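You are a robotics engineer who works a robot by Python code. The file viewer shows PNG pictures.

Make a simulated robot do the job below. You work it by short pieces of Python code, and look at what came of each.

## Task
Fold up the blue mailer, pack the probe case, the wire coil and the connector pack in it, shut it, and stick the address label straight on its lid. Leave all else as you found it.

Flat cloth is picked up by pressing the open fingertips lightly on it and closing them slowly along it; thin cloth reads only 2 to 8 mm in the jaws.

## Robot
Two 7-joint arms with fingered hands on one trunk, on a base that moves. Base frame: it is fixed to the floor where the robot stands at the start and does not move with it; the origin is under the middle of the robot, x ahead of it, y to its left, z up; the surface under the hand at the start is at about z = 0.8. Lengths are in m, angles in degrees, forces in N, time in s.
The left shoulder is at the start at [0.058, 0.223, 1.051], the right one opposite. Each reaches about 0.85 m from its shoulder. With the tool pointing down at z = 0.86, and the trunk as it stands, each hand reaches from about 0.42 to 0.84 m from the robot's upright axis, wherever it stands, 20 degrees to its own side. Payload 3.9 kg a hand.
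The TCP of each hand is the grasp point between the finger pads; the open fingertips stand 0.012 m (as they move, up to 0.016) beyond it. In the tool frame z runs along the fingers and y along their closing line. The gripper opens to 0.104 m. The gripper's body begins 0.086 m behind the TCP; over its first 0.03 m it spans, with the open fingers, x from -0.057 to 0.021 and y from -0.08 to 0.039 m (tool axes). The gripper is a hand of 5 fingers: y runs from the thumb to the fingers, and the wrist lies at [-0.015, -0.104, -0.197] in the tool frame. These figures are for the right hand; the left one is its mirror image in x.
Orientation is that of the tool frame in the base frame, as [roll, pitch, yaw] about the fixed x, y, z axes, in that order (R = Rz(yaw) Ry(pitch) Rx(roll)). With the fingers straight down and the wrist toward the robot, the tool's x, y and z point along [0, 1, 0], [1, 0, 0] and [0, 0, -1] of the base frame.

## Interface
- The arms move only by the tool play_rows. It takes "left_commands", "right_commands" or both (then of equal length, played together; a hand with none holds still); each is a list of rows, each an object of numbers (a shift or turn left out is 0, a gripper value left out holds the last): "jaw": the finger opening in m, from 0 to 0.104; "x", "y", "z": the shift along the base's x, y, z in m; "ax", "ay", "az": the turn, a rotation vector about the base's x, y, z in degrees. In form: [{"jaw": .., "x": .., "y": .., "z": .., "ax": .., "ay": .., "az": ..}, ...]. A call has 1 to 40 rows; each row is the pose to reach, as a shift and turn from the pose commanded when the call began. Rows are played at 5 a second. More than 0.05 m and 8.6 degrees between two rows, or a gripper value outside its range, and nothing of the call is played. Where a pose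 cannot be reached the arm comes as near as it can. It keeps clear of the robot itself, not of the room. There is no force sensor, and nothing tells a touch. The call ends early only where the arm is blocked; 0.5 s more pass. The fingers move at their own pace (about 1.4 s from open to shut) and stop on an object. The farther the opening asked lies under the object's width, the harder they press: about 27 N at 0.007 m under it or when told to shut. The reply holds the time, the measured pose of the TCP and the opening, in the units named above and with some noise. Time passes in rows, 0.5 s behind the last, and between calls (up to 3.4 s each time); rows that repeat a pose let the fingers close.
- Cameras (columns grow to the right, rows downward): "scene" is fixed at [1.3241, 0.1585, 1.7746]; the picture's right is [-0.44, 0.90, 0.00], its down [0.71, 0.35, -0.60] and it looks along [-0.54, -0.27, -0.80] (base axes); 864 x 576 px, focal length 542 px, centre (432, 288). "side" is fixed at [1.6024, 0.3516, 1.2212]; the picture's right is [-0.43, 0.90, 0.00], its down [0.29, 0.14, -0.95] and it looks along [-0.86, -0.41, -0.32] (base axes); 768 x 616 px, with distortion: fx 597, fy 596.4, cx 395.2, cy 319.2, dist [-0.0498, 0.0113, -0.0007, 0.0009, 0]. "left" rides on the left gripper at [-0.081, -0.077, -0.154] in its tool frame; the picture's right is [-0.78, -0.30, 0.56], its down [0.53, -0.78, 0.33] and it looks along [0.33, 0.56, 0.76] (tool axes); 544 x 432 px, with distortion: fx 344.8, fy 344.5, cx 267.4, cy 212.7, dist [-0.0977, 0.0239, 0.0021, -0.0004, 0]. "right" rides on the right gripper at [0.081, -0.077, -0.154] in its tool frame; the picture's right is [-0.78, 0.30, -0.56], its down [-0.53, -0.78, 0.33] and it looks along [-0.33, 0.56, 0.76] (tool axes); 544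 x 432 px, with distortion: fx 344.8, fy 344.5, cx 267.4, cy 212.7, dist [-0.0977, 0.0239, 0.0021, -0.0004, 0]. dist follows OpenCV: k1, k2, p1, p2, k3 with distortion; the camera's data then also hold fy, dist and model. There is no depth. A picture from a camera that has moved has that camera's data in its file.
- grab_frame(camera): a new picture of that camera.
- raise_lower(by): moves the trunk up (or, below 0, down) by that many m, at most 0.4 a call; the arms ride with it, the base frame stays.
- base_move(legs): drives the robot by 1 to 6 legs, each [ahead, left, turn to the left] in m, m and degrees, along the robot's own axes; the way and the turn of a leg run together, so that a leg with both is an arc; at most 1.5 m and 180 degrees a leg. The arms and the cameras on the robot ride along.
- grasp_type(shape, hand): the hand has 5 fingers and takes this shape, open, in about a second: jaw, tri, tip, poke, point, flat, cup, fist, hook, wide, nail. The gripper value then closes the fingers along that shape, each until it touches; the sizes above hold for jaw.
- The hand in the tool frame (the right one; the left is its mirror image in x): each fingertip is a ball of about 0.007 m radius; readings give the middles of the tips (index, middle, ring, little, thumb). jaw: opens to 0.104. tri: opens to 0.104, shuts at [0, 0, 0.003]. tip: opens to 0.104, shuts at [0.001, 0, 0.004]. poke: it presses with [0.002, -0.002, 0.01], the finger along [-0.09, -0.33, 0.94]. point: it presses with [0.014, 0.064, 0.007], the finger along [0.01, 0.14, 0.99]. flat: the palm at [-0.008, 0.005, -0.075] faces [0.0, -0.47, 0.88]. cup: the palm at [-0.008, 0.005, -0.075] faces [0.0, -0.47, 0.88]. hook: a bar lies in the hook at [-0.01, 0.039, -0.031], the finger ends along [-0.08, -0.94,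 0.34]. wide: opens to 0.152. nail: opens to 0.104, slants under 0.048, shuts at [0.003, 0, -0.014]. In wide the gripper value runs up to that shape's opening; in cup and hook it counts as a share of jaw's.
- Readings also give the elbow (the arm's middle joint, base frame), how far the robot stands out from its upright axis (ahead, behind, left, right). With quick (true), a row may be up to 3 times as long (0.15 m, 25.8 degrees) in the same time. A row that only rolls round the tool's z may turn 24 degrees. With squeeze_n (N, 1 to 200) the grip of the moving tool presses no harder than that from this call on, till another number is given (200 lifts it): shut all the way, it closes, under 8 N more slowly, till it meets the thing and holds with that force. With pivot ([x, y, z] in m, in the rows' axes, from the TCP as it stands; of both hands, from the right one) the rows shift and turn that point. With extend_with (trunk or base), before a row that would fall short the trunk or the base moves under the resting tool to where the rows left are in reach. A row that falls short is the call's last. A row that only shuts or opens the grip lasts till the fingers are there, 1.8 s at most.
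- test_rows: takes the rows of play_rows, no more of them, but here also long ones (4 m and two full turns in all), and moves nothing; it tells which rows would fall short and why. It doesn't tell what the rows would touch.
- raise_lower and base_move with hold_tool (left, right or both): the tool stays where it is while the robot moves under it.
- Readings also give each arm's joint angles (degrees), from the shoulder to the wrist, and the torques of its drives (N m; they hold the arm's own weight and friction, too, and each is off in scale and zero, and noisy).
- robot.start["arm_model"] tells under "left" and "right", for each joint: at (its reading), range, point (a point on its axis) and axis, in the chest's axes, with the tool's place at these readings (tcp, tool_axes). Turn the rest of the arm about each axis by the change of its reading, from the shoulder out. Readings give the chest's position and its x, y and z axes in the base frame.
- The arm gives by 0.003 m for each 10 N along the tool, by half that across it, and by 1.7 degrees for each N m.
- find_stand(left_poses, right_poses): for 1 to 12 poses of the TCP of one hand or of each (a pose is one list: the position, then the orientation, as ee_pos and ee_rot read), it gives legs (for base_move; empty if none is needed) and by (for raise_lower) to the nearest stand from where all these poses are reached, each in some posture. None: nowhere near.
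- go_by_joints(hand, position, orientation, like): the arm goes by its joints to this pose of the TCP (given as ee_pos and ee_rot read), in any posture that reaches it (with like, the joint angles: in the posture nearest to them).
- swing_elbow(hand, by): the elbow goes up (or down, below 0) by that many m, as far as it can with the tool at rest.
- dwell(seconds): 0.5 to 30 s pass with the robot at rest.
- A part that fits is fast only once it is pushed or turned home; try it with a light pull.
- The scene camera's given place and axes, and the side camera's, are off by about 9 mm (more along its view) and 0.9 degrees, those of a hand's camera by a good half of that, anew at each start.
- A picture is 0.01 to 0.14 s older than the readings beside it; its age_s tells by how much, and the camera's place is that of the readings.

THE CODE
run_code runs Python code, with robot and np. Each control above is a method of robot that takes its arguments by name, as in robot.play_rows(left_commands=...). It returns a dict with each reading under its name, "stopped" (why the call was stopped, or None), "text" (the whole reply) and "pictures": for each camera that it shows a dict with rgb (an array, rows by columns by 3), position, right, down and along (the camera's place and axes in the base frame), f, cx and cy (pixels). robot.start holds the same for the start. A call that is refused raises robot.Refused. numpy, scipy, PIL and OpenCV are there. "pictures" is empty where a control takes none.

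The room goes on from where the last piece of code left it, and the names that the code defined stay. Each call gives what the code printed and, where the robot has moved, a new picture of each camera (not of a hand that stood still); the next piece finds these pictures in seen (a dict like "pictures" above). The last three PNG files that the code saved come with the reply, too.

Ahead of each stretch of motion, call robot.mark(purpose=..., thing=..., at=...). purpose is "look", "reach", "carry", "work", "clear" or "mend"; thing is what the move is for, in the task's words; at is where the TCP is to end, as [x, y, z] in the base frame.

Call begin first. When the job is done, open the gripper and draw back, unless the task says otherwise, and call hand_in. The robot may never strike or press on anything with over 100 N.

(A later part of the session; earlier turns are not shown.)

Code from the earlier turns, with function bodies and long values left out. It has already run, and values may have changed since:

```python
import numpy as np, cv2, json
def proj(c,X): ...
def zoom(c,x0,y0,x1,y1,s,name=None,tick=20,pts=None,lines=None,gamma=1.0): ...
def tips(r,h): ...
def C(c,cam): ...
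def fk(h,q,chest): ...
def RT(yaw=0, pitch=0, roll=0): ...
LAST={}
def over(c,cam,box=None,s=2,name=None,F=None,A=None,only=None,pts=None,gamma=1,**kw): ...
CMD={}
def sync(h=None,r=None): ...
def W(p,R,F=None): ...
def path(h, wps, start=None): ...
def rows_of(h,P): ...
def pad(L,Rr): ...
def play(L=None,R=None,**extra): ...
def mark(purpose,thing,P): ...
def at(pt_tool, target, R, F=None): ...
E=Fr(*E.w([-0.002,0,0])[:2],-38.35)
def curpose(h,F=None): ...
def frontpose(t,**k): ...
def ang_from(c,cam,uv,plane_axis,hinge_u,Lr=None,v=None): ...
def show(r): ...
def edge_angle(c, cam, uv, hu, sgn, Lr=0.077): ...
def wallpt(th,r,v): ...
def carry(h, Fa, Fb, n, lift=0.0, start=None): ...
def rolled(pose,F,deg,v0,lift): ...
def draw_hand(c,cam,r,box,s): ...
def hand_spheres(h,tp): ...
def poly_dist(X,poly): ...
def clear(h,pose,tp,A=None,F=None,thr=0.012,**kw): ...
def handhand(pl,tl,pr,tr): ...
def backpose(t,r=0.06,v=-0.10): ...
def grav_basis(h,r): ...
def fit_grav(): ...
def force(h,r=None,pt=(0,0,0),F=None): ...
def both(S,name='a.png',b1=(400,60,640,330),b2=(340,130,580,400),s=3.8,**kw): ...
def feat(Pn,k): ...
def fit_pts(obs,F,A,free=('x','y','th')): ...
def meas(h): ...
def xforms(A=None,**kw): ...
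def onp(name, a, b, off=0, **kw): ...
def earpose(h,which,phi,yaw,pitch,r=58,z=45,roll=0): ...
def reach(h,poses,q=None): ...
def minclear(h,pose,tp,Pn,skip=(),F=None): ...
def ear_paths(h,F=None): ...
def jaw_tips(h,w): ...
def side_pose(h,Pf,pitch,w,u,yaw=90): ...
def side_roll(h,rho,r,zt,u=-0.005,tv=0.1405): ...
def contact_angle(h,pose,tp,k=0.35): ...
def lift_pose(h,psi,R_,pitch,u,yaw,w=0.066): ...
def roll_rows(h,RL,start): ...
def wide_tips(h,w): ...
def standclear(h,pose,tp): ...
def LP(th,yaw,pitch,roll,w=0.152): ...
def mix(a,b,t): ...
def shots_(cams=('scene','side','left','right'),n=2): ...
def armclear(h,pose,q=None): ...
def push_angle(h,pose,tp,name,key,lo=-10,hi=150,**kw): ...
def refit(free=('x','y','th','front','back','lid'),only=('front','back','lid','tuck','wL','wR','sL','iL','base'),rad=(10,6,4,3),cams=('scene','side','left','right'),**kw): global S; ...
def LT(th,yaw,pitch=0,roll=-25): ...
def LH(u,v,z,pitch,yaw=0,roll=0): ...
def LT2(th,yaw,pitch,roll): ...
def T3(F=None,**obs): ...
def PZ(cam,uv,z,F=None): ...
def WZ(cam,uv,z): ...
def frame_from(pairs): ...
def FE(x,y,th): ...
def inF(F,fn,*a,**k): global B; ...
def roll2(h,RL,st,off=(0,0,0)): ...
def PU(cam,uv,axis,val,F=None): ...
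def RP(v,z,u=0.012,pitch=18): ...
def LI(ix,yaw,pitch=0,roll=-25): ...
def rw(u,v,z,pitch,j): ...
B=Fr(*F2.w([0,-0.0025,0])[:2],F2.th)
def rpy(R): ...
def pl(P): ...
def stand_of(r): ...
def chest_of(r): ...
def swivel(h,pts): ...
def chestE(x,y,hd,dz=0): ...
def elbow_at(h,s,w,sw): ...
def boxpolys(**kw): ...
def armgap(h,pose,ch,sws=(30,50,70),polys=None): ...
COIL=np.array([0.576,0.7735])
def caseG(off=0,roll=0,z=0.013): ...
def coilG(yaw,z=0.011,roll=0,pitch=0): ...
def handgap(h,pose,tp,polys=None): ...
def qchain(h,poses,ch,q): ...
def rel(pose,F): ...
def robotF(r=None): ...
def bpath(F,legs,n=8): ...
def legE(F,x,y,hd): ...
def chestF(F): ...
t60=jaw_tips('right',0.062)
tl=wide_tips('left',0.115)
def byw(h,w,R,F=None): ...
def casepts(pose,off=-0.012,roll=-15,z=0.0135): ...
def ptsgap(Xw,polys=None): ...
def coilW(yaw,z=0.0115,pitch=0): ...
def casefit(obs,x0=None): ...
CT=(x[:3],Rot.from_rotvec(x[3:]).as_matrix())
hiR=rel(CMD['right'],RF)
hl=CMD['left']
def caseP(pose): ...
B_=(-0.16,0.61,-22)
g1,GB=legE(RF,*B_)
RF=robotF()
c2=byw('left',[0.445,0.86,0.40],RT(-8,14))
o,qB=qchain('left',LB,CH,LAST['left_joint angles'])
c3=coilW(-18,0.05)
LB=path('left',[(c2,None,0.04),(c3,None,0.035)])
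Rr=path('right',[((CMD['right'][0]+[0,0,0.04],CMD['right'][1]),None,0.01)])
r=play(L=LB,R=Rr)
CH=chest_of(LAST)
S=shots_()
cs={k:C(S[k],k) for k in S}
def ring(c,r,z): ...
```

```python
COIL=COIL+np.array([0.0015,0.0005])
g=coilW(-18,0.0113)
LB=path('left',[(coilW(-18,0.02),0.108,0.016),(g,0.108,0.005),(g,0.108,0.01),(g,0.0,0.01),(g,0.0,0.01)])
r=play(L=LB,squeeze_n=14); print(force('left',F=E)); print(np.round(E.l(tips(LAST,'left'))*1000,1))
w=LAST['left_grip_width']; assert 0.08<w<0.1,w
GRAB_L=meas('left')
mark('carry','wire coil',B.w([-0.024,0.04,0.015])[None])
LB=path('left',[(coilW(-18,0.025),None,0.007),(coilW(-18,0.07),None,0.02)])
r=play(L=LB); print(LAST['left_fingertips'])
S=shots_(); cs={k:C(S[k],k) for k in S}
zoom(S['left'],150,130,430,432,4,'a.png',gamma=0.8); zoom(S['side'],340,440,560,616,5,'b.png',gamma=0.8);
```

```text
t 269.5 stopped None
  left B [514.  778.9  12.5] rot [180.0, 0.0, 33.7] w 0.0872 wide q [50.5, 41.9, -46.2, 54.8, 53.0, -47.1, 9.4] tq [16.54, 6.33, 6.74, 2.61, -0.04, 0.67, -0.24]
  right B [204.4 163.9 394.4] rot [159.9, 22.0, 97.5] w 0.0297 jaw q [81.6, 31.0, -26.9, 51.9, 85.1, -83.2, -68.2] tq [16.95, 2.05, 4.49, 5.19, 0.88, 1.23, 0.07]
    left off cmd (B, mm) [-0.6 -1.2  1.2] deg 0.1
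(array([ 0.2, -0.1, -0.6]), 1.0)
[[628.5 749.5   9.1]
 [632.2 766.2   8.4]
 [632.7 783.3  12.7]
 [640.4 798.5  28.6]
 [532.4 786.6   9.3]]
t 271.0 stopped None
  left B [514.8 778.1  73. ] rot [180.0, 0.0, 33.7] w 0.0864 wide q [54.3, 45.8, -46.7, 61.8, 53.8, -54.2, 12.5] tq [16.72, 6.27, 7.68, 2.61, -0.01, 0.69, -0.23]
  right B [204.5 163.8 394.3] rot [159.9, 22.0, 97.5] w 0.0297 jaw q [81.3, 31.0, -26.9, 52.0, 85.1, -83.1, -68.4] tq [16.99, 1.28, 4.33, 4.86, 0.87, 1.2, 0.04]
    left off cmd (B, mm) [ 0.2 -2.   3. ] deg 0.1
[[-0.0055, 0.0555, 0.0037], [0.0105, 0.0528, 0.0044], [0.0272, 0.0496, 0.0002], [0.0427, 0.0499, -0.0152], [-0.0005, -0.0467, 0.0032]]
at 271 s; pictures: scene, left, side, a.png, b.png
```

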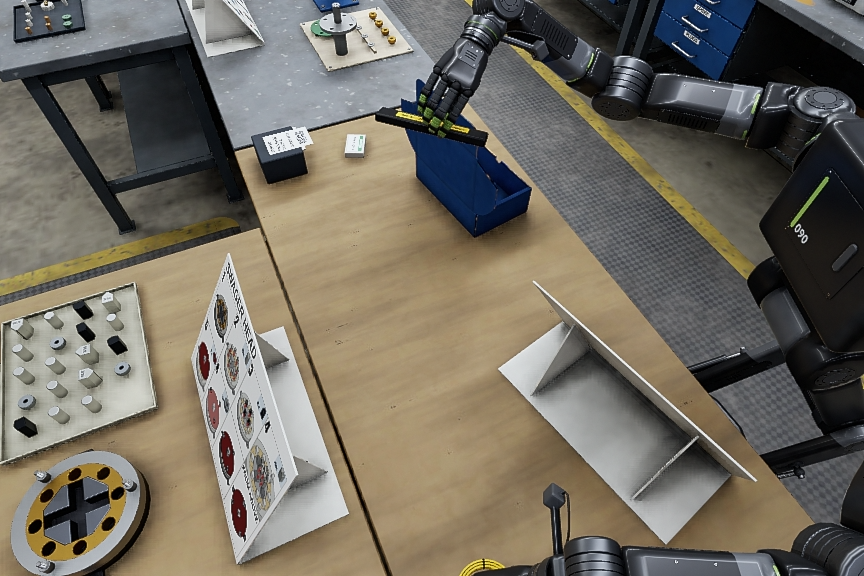

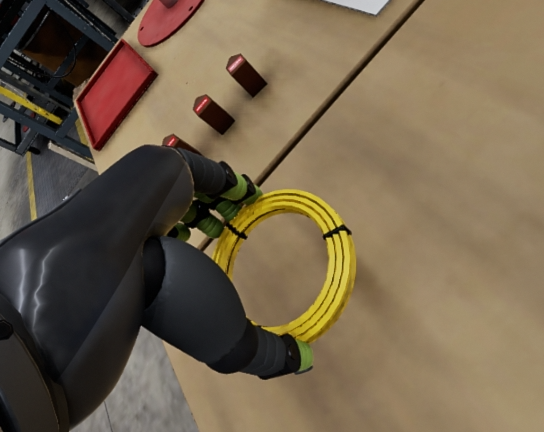

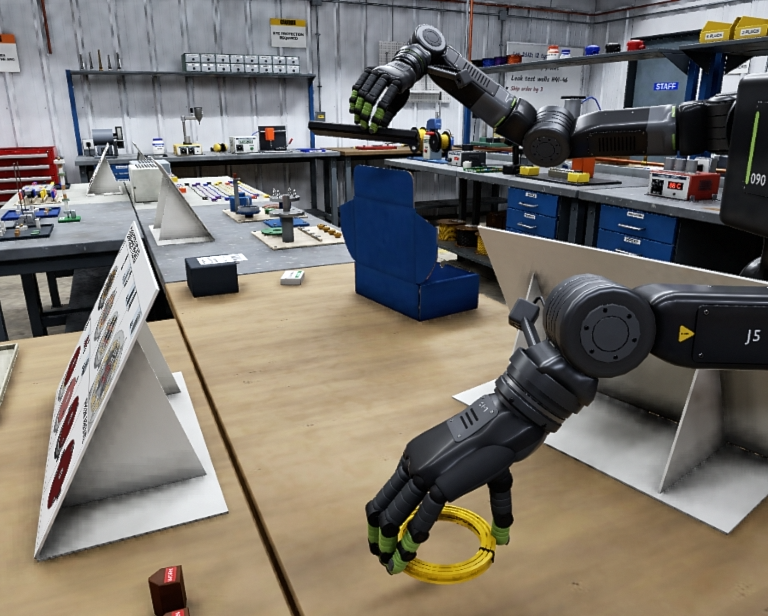

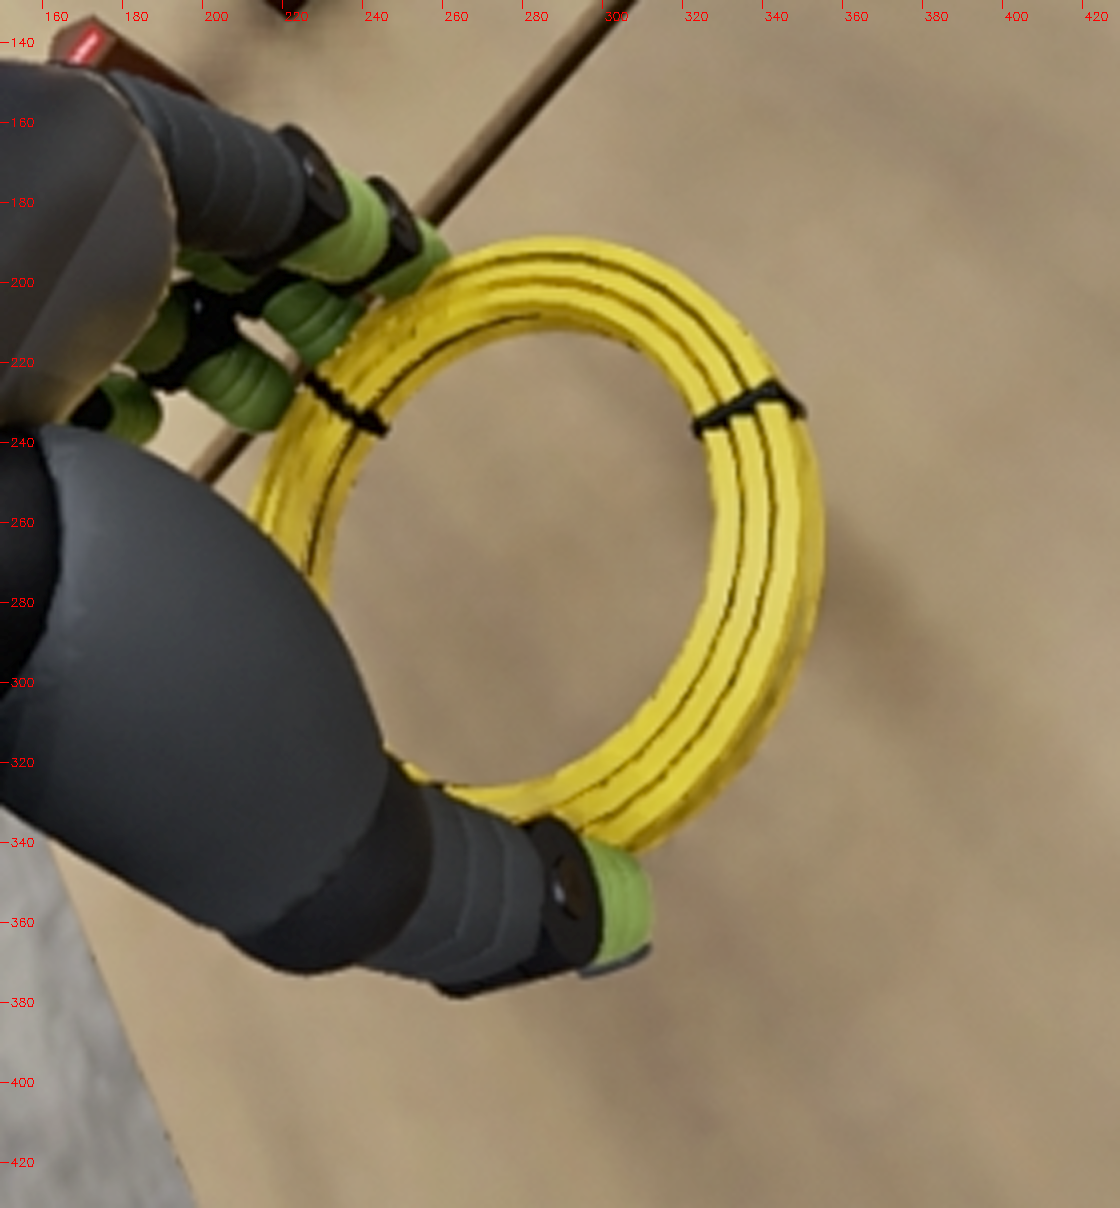

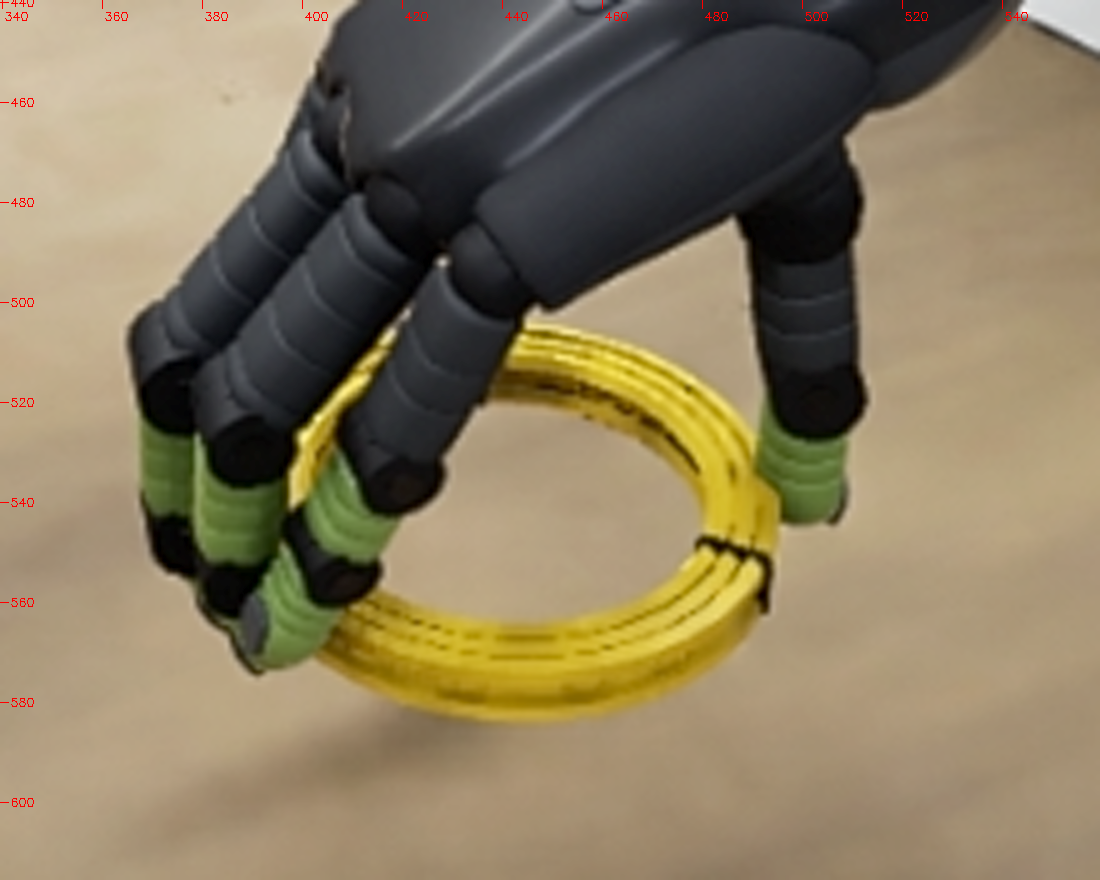

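```python
F2,A2=refit(free=('x','y','th'),only=('sL','sR','back','lid','wL','wR','tuck','front'),rad=(8,6,4,3),cams=('scene','side'))
cs={k:C(S[k],k) for k in S}
KT=np.array([0.001,0.0035,0.005])
def coilP(pose): return pose[0]+(KT+np.array([[0.046*np.cos(t),0.046*np.sin(t),z] for t in np.linspace(0,2*np.pi,17)[:-1] for z in(-0.006,0.006)]))@pose[1].T
tc=np.array(LAST['left_fingertips']); tcs=np.array(LAST['right_fingertips'])
upL=byw('left',[0.455,0.835,0.52],RT(-25,22)); print(E.l(upL[0]))
LB=path('left',[(coilW(-18,0.2,6),None,0.04),(upL,None,0.04)])
o,qB=qchain('left',LB,CH,LAST['left_joint angles']); print(o)
hiL=rel(upL,RF); hiR=rel(CMD['right'],RF)
C_=(-0.32,-0.11,6); g1,GC=legE(RF,*C_); print(g1)
for G in bpath(RF,[g1],10):
    print(' ',np.round(E.l(G.o)[:2],2),armgap('left',W(*hiL,G),chestF(G),sws=(45,60,75))[1:3],handgap('left',W(*hiL,G),tc),armgap('right',W(*hiR,G),chestF(G),sws=(30,45))[1:3],ptsgap(caseP(W(*hiR,G))))
print(np.round(B.l(W(*hiL,GC)[0]),3),np.round(B.l(W(*hiR,GC)[0]),3))
def caseAt(u,v,z,pitch,yaw=0,roll=0):
    Rc=RT(yaw,pitch,roll); Rt=Rc@CT[1].T; return at(CT[0],[u,v,z],Rt)
def coilAt(u,v,z,yaw,pitch=0,roll=0): return at(KT,[u,v,z],RT(yaw,pitch,roll))
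for dz in(0,):
    ch=chestF(GC); ch=(ch[0]+GC.R@[0.03,0,0],ch[1])
    for rl in(0,6):
        P=caseAt(0.042,-0.005,0.0175,20,0,rl); RA=path('right',[(caseAt(-0.02,-0.1,0.25,20,20,5),None,0.04),(P,None,0.04)],start=W(*hiR,GC))
        o,q=qchain('right',RA,ch,LAST['right_joint angles']); print(o[::2],o[-1],np.round(q),clear('right',P,jaw_tips('right',0.048),thr=0.02),armgap('right',P,ch))
    P=coilAt(-0.024,0.04,0.0095,-90); RA=path('left',[(coilAt(-0.02,0.1,0.2,-60),None,0.04),(P,None,0.04)],start=W(*hiL,GC))
    o,q=qchain('left',RA,ch,qB); print(o[::2],o[-1],np.round(q),clear('left',P,jaw_tips('left',0.104),thr=0.02),armgap('left',P,ch))
```

```text
fit {'x': np.float64(0.359), 'y': np.float64(-0.2042), 'th': np.float64(-29.0886)} n 158 med 0.44
E [ 0.1762 -0.0611] 9.3 shift in B [1.8 8.5] 1.3
[0.60293662 0.74946535 0.37630387]
[(0, 57, 64), (0, 55, 64), (0, 53, 64), (0, 51, 63), (0, 51, 62), (0, 51, 61), (0, 51, 60), (0, 52, 58), (0, 52, 56)]
[-0.06039505790421422, -0.7426276415913009, 27.75]
  [-0.19  0.54] (65, 693) ['cam:252', 'cam:633'] (411, 168) [287, 94, 366]
  [-0.22  0.47] (61, 654) ['cam:231', 'cam:590'] (456, 174) [329, 66, 366]
  [-0.24  0.4 ] (91, 617) ['th:202', 'cam:547'] (502, 178) [372, 57, 366]
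  [-0.27  0.33] (133, 577) ['thT:165', 'cam:506'] (549, 181) [416, 55, 366]
  [-0.28  0.26] (162, 535) ['thT:132', 'cam:466'] (597, 183) [461, 55, 366]
  [-0.3   0.19] (190, 494) ['thT:105', 'cam:428'] (646, 193) [505, 56, 366]
  [-0.31  0.11] (215, 455) ['thT:88', 'cam:392'] (695, 210) [550, 57, 366]
  [-0.32  0.04] (237, 419) ['thT:85', 'cam:357'] (744, 233) [594, 70, 366]
  [-0.32 -0.04] (255, 387) ['thT:94', 'thT:316'] (793, 263) [639, 89, 366]
  [-0.32 -0.11] (275, 357) ['thT:114', 'thT:273'] (842, 297) [683, 122, 366]
[0.174 0.418 0.376] [ 0.153 -0.255  0.394]
[(0, 40, 43), (0, 38, 56), (0, 20, 63), (0, 9, 72), (0, 17, 78), (0, 23, 76), (0, 24, 68)] (0, 26, 61) [ 49.  10. -83.  90. -10. -89.  72.] base:thT:0 front:cam:17 back:mid:-10 lid:mid:-8 efL:cam:19 sL:cam:16 rimL:cam:16 iL:cam:18 table:thT:3 (481, 412, 50, 97)
[(0, 40, 43), (0, 38, 56), (0, 20, 63), (0, 9, 72), (0, 17, 77), (0, 26, 75), (0, 27, 67)] (0, 29, 61) [ 48.  13. -81.  93.  -8. -86.  75.] base:thT:2 back:mid:-10 lid:mid:-8 table:thT:5 (471, 428, 54, 97)
[(0, 51, 61), (0, 47, 65), (0, 41, 69), (0, 36, 71), (0, 33, 73), (0, 32, 75), (0, 39, 75), (0, 50, 73)] (0, 52, 71) [ 57.  29. -75.  87.  84. -56. -41.] base:midT:-1 efL:th:16 sL:th:19 iL:th:13 table:midT:2 (495, 270, 41, 126)
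at 271 s; pictures: none, as the robot has not moved
```

```python
B=F2
r=play(L=LB); assert not r['stopped']
CH=chest_of(LAST); print(swivel('left',fk('left',LAST['left_joint angles'],CH)[2]),np.round(E.l(np.array(LAST['left_elbow'])),3))
assert E.l(np.array(LAST['left_elbow']))[2]>0.36
g1,GC=legE(robotF(),*C_)
mark('carry','probe case and wire coil',B.w([0.04,0,0.02])[None])
r=robot.base_move(legs=[g1]); show(r); print(r['stopped'])
sync(); RF=robotF(); print(np.round(E.l(RF.o),4),RF.th-E.th); CH=chest_of(LAST); print(RF.l(CH[0]))
print(LAST['right_fingertips'],LAST['left_fingertips'])
```

```text
t 273.3 stopped None
  left B [550.9 728.9 378.7] rot [158.1, -0.1, 27.0] w 0.0864 wide q [75.1, 50.1, -37.8, 73.9, 57.6, -65.3, 7.7] tq [16.17, 3.45, 7.83, 2.75, -0.08, 1.05, -0.17]
  right B [206.2 150.5 394.2] rot [159.9, 22.0, 97.5] w 0.0297 jaw q [81.5, 31.0, -26.9, 52.0, 85.1, -83.2, -68.3] tq [16.77, 2.14, 4.68, 5.05, 0.92, 1.16, 0.03]
    left off cmd (B, mm) [-0.7 -2.4  2.4] deg 0.4
(np.float64(49.89341323295902), np.float64(0.5277740107715158), np.float64(0.17299023022396853)) [0.226 0.958 0.362]
t 278.1 stopped None
  left B [176.9 381.5 381.5] rot [158.2, -0.4, 53.4] w 0.0872 wide q [71.9, 57.4, -36.0, 85.0, 60.0, -66.4, 12.5] tq [15.19, 3.78, 8.17, 1.6, -0.2, 0.92, -0.19]
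  right B [ 129.  -288.9  394.7] rot [160.2, 22.1, 124.7] w 0.0302 jaw q [76.2, 36.3, -24.3, 68.1, 86.5, -84.0, -60.2] tq [15.46, 3.47, 5.37, 4.12, 0.8, 1.3, 0.05]
None
[-0.3305 -0.1221  0.    ] 4.75
[ 2.00798171e-02 -2.25710303e-04  4.15600000e-01]
[[0.005, 0.0226, 0.0045], [-0.011, 0.0232, 0.0032], [-0.0266, 0.0188, -0.0009], [-0.0433, 0.0197, -0.012], [-0.0003, -0.0279, 0.0028]] [[-0.0049, 0.0561, 0.0043], [0.0105, 0.0528, 0.0044], [0.0272, 0.0496, 0.0002], [0.0427, 0.0499, -0.0152], [-0.0005, -0.0467, 0.0032]]
at 278 s; pictures: scene, right, left, side
```

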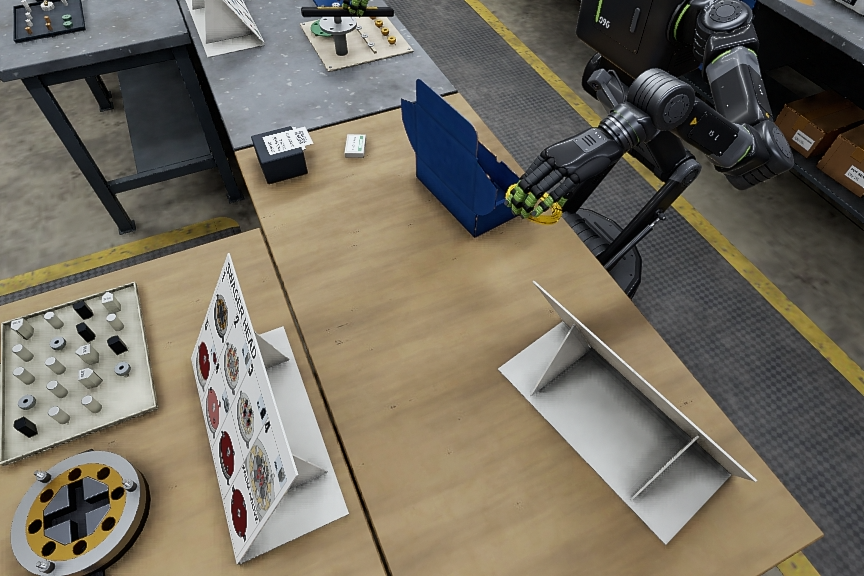

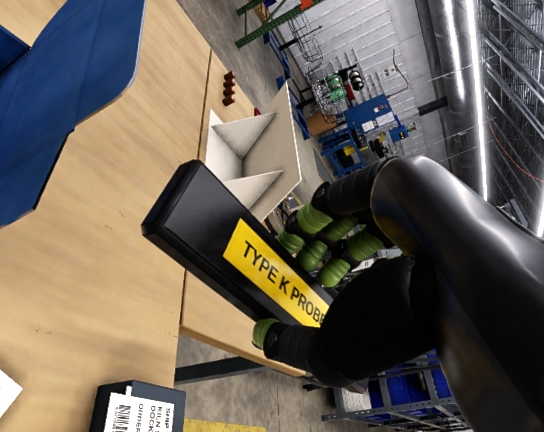

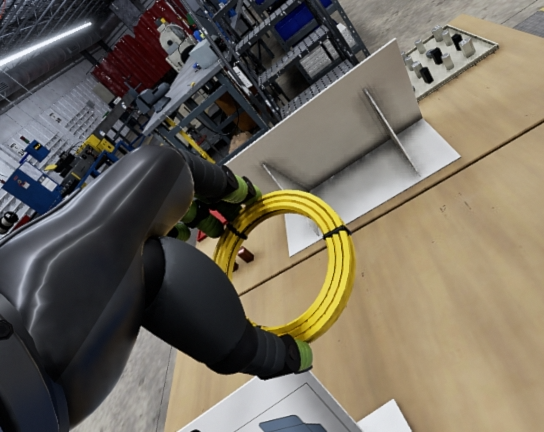

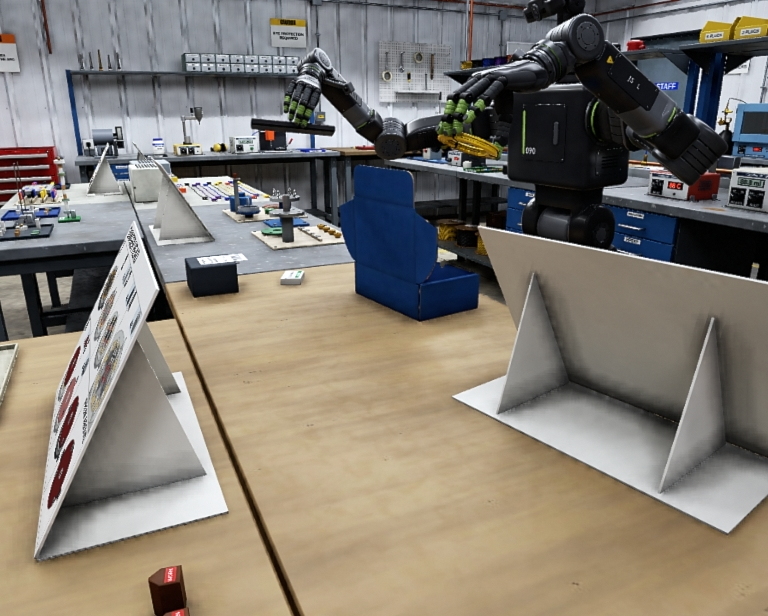

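```python
CHL=(RF.l(CH[0]),RF.R.T@CH[1])
p,r_,n=hand_spheres('right',jaw_tips('right',0.046))
for a,b,c in zip(p,r_,n):
    if c in('mid','midT','th','thT','cam'): print(c,np.round(a*1000),b)
for pitch in(15,20,26,32):
    P=caseAt(0.04,-0.012,0.0175,pitch,0,2); X=B.l(caseP(P)); P=(P[0]+[0,0,0.0032-X[:,2].min()],P[1]); X=B.l(caseP(P))
    t=jaw_tips('right',0.046); p,r_,n=hand_spheres('right',t); H=B.l(P[0]+p@P[1].T); k=np.argmax(H[:,0]+r_)
    print(pitch,'case u',np.round(X[:,0].min()*1000),np.round(X[:,0].max()*1000),'front bottom',np.round(X[X[:,2].argmin()]*1000),'top z',np.round(X[:,2].max()*1000),'hand max u',n[k],np.round((H[k,0]+r_[k])*1000),np.round(H[k,2]*1000),np.round(B.l(P[0]+t@P[1].T)[[0,1,4]]*1000).tolist(),clear('right',P,t,thr=0.025))
```

```text
mid [-11.  33. -68.] 0.0105
mid [-11.  39. -63.] 0.0102
mid [-11.  44. -57.] 0.0099
mid [-11.  48. -50.] 0.009600000000000001
mid [-11.  51. -43.] 0.009300000000000001
mid [-11.  52. -35.] 0.009000000000000001
mid [-11.  51. -28.] 0.008700000000000001
mid [-11.  50. -20.] 0.008400000000000001
mid [-11.  47. -13.] 0.0081
mid [-11.  42.  -6.] 0.0078000000000000005
mid [-11.  37.  -1.] 0.007500000000000001
midT [-11.  30.   4.] 0.007200000000000001
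th [  2. -21. -88.] 0.018
th [  2. -25. -80.] 0.015454545454545453
th [  2. -29. -73.] 0.012909090909090908
th [  1. -31. -65.] 0.010363636363636363
th [  1. -34. -56.] 0.010527272727272727
th [  1. -35. -48.] 0.010137662337662338
th [  1. -36. -39.] 0.009748051948051948
th [  1. -37. -31.] 0.009358441558441559
th [  0. -36. -22.] 0.00896883116883117
th [  0. -35. -14.] 0.00857922077922078
th [  0. -34.  -5.] 0.008189610389610389
thT [ -0. -31.   3.] 0.0078000000000000005
cam [  87.  -86. -166.] 0.024
cam [  30.  -76. -162.] 0.008
cam [  52.  -80. -164.] 0.008
Traceback (most recent call last):
  File "code162", line 8, in <module>
    print(pitch,'case u',np.round(X[:,0].min()*1000),np.round(X[:,0].max()*1000),'front bottom',np.round(X[X[:,2].argmin()]*1000),'top z',np.round(X[:,2].max()*1000),'hand max u',n[k],np.round((H[k,0]+r_[k])*1000),np.round(H[k,2]*1000),np.round(B.l(P[0]+t@P[1].T)[[0,1,4]]*1000).tolist(),clear('right',P,t,thr=0.025))
                                                                                                                                                                                                                                                                                                ~~~~~^^^^^^^^^^^^^^^^^^^^^^^
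  File "code36", line 19, in clear
    for nm,poly in panels(A,**kw).items():
                   ~~~~~~^^^^^^^^
  File "code10", line 16, in panels
    Mf=hinge((-.081,0,ZM),(0,1,0),A['front']); put('front',Mf,[(-81,-128),(-81,128),(-158,128),(-158,-128)])
  File "code10", line 6, in hinge
    return H(R,p-R@p)
TypeError: 'numpy.ndarray' object is not callable
at 278 s; pictures: none, as the robot has not moved
```

```python
def H(R,t):
    M=np.eye(4); M[:3,:3]=R; M[:3,3]=t; return M
for pitch in(15,20,26,32):
    P=caseAt(0.04,-0.012,0.0175,pitch,0,2); X=B.l(caseP(P)); P=(P[0]+[0,0,0.0032-X[:,2].min()],P[1]); X=B.l(caseP(P))
    t=jaw_tips('right',0.046); p,r_,n=hand_spheres('right',t); Hs=B.l(P[0]+p@P[1].T); k=np.argmax(Hs[:,0]+r_)
    print(pitch,'case u',np.round(X[:,0].min()*1000),np.round(X[:,0].max()*1000),'front bottom',np.round(X[X[:,2].argmin()]*1000),'top z',np.round(X[:,2].max()*1000),'hand max u',n[k],np.round((Hs[k,0]+r_[k])*1000),np.round(Hs[k,2]*1000),np.round(B.l(P[0]+t@P[1].T)[[0,1,4]]*1000).tolist(),clear('right',P,t,thr=0.025))
# check the finger model against the side picture of the left hand
S=shots_(n=4); cs={k:C(S[k],k) for k in S}
pr=meas('right'); p,r_,n=hand_spheres('right',np.array(LAST['right_fingertips']))
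zoom(S['right'],220,130,460,400,5,'a.png',gamma=0.6,pts=proj(cs['right'],pr[0]+p@pr[1].T));
```

```text
15 case u 19.0 61.0 front bottom [  23. -109.    3.] top z 36.0 hand max u mid 92.0 68.0 [[71.0, 8.0, 29.0], [71.0, -8.0, 34.0], [12.0, 1.0, 16.0]] base:thT:5 back:mid:-10 lid:mid:-9 table:thT:8
20 case u 19.0 61.0 front bottom [  24. -109.    3.] top z 38.0 hand max u mid 88.0 66.0 [[70.0, 8.0, 33.0], [69.0, -8.0, 38.0], [12.0, 1.0, 15.0]] base:thT:4 front:cam:24 back:mid:-9 lid:mid:-6 sL:cam:23 rimL:cam:24 iL:cam:24 table:thT:7
26 case u 19.0 61.0 front bottom [  26. -109.    3.] top z 41.0 hand max u mid 83.0 71.0 [[69.0, 8.0, 38.0], [67.0, -8.0, 43.0], [13.0, 2.0, 14.0]] base:thT:3 front:ring_:14 back:mid:-4 lid:mid:-3 efL:cam:16 sL:cam:14 rimL:cam:15 iL:cam:16 table:thT:6
32 case u 19.0 61.0 front bottom [  28. -109.    3.] top z 44.0 hand max u mid 79.0 69.0 [[67.0, 8.0, 42.0], [65.0, -8.0, 47.0], [14.0, 2.0, 12.0]] base:thT:2 front:ring_:1 back:mid:1 lid:mid:2 efL:cam:9 sL:cam:8 rimL:cam:10 iL:cam:11 table:thT:5
at 278 s; pictures: a.png
```

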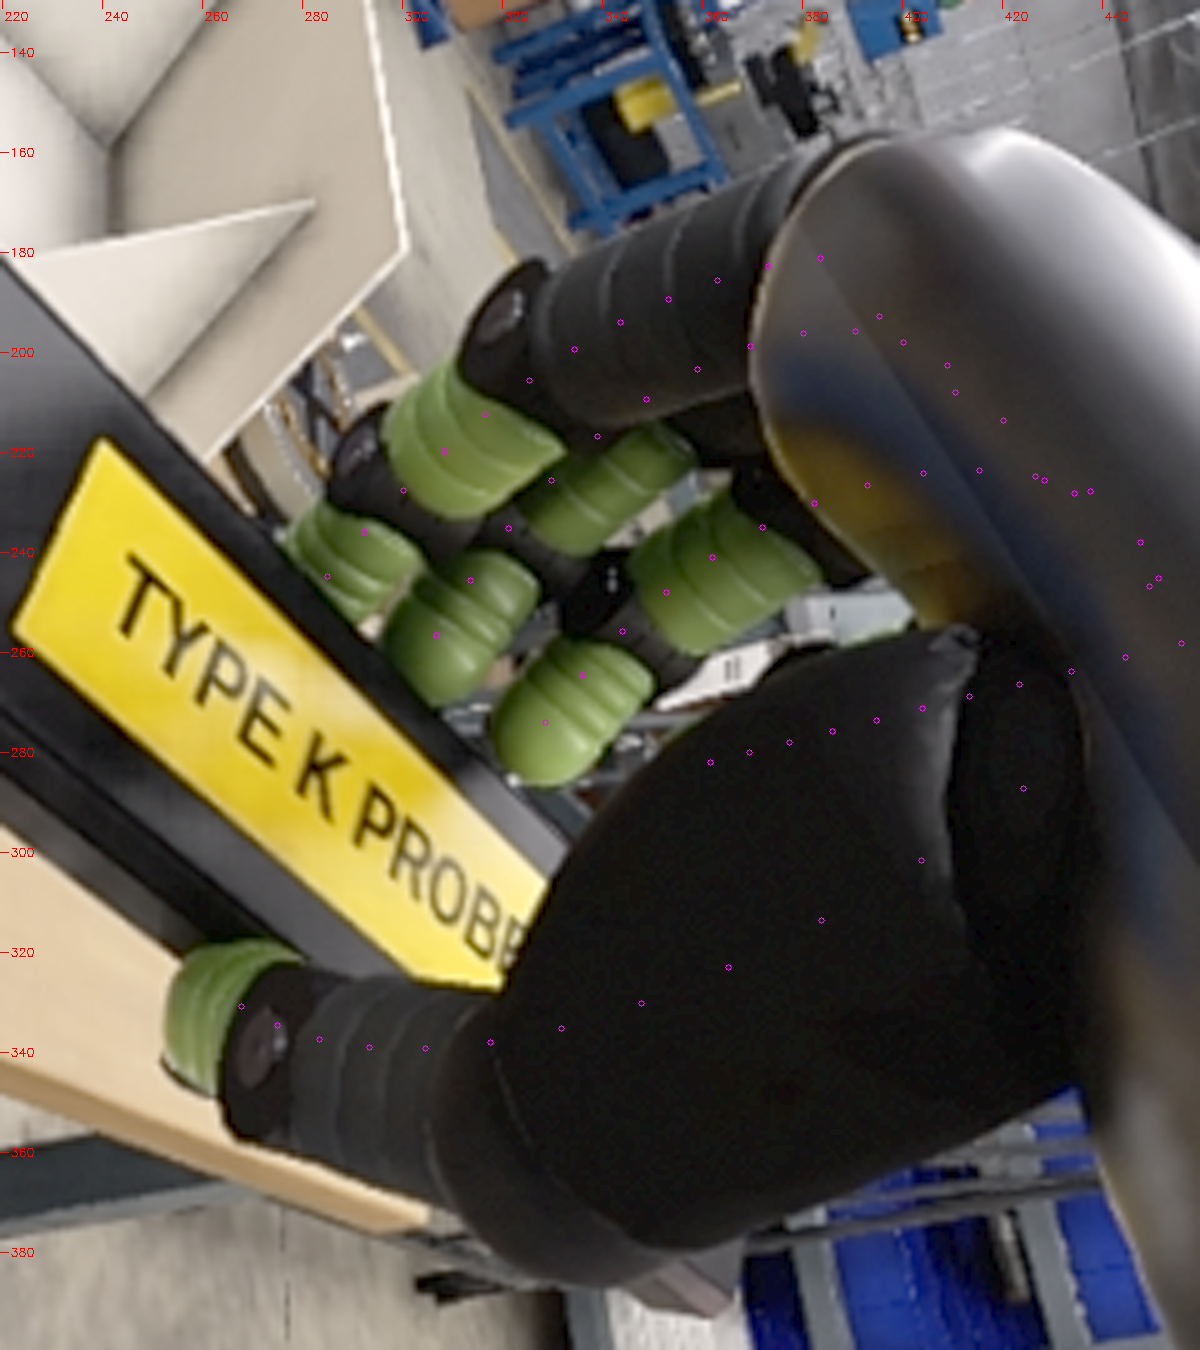

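```python
tcs=np.array(LAST['right_fingertips']); tc=np.array(LAST['left_fingertips'])
r1=caseAt(0.0,-0.225,0.31,22,42,2); r2=caseAt(-0.005,-0.09,0.19,26,12,2); r3=caseAt(0.012,-0.012,0.115,22,0,2)
Rr=path('right',[(r1,None,0.035),(r2,None,0.035),(r3,None,0.025)])
l1=coilAt(0.07,0.31,0.33,-35,14); l2=coilAt(-0.005,0.27,0.20,-72,6)
Ll=path('left',[(l1,None,0.022),(l2,None,0.02)])
Ll,Rr=pad(Ll,Rr)
oL,qL=qchain('left',Ll,CH,LAST['left_joint angles']); oR,qR=qchain('right',Rr,CH,LAST['right_joint angles'])
for a,b,x,y in zip(Ll,Rr,oL,oR): print(handgap('left',a,tc),armgap('left',a,CH)[:3],ptsgap(coilP(a))[:2],x,handgap('right',b,tcs)[1],armgap('right',b,CH)[::2],ptsgap(caseP(b))[1],y,handhand(a,tc,b,tcs))
print(np.round(qL),np.round(qR))
```

```text
['ringT:132', 'thT:237'] (487, 286, 323) [112, 219] (0, 48, 56) ix:159 (522, 321) 133 (0, 38, 42) Lcam-Rix:536
['ringT:131', 'thT:226'] (478, 290, 325) [113, 204] (0, 48, 58) ix:140 (485, 312) 122 (0, 44, 48) Lcam-Rix:524
['ringT:135', 'thT:216'] (469, 293, 327) [118, 190] (0, 49, 60) ix:124 (448, 301) 115 (0, 45, 53) Lcam-Rix:512
['ringT:141', 'thT:207'] (460, 296, 328) [126, 177] (0, 49, 62) ixT:112 (411, 295) 111 (0, 36, 57) Lcam-Rix:501
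['litT:149', 'ixT:193'] (452, 299, 328) [136, 165] (0, 46, 63) ixT:106 (375, 292) 110 (0, 27, 61) Lcam-Rix:489
['litT:158', 'ixT:174'] (444, 302, 328) [148, 154] (0, 44, 65) mid:105 (340, 292) 114 (0, 20, 64) LixT-Rix:476
['litT:170', 'ixT:157'] (436, 304, 327) [161, 145] (0, 43, 66) mid:83 (320, 270) 97 (0, 16, 65) LixT-Rix:437
['litT:173', 'ixT:137'] (435, 294, 322) [164, 130] (0, 42, 67) mid:65 (306, 252) 76 (0, 13, 64) LixT-Rix:404
['litT:178', 'ixT:117'] (434, 284, 315) [168, 115] (0, 42, 69) mid:53 (299, 237) 58 (0, 11, 64) LixT-Rix:372
['litT:186', 'ixT:99'] (434, 275, 308) [171, 101] (0, 42, 70) mid:50 (300, 225) 43 (0, 11, 63) LixT-Rix:339
['lit:194', 'ixT:84'] (434, 265, 298) [176, 90] (0, 42, 71) mid:49 (308, 207) 38 (0, 13, 61) LixT-Rix:307
['lit:202', 'ixT:72'] (434, 255, 286) [179, 79] (0, 42, 71) mid:49 (323, 191) 45 (0, 17, 57) LixT-Rix:275
['palm:207', 'midT:65'] (435, 246, 274) [182, 73] (0, 42, 71) mid:44 (341, 180) 45 (0, 21, 53) Lix-Rcam:239
['thT:208', 'mid:60'] (436, 237, 262) [186, 70] (0, 42, 72) mid:40 (360, 170) 46 (0, 20, 46) Lix-Rcam:204
['thT:208', 'litT:57'] (437, 229, 248) [190, 73] (0, 43, 72) mid:35 (380, 161) 47 (0, 21, 36) Lix-Rcam:168
['thT:208', 'litT:57'] (437, 229, 248) [190, 73] (0, 43, 72) mid:31 (402, 152) 33 (0, 23, 27) Lix-Rcam:145
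['thT:208', 'litT:57'] (437, 229, 248) [190, 73] (0, 43, 71) mid:26 (424, 143) 28 (0, 21, 22) Lix-Rcam:123
[ 52.  67. -41. 101. 105. -71. -42.] [ 30.  -2. -52. 104. -32. -90.  38.]
at 278 s; pictures: none, as the robot has not moved
```

```python
t=robot.test_rows(left_commands=rows_of('left',Ll),right_commands=rows_of('right',Rr)); print(t['text'][:200]); assert 'every row' in t['text']
mark('carry','probe case',caseAt(0.031,-0.012,0.02,22))
r=play(L=Ll,R=Rr); CH=chest_of(LAST)
print(swivel('right',fk('right',LAST['right_joint angles'],CH)[2]))
F2,A2=refit(free=('x','y','th'),only=('sL','sR','back','lid','wL','wR','tuck','front'),rad=(8,6,4,3))
cs={k:C(S[k],k) for k in S}
over(S['right'],'right',(0,0,544,432),2.6,'a.png',F=F2,gamma=0.6,only=('sL','sR','back','front','iL','iR'))
over(S['left'],'left',(0,0,544,432),2.6,'b.png',F=F2,gamma=0.6,only=('sL','sR','back','front','iL','iR'));
```

```text
every row is in reach
left fingertips at the last pose, as now bent (base frame): [[0.47, -0.015, 1.004], [0.487, -0.015, 1.003], [0.503, -0.014, 1.007], [0.519, -0.015, 1.022], [0.495, 0.085, 0.994]]
t 282.6 stopped None
  left B [ -7.6 273.7 201.9] rot [174.1, 0.4, -11.3] w 0.0846 wide q [46.2, 64.7, -33.9, 100.5, 103.4, -73.1, -43.9] tq [11.23, 8.22, 8.93, 1.34, 0.74, 0.57, -0.23]
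  right B [ 11.3   4.3 121. ] rot [157.8, 14.9, 55.9] w 0.0301 jaw q [35.7, 0.9, -59.1, 102.9, -27.3, -94.5, 44.5] tq [10.56, -6.59, 3.82, 6.31, -1.12, 0.94, 0.07]
    left off cmd (B, mm) [-0.4  0.2 -2.7] deg 0.5
    right off cmd (B, mm) [-1.   1.4 -1.5] deg 0.3
(np.float64(31.121608993814444), np.float64(0.42434194602334985), np.float64(0.23321557081369676))
fit {'x': np.float64(0.3593), 'y': np.float64(-0.2048), 'th': np.float64(-29.2984)} n 257 med 0.49
E [ 0.1768 -0.0614] 9.1 shift in B [ 0.6 -0.4] -0.2
at 283 s; pictures: scene, right, left, side, a.png, b.png
```

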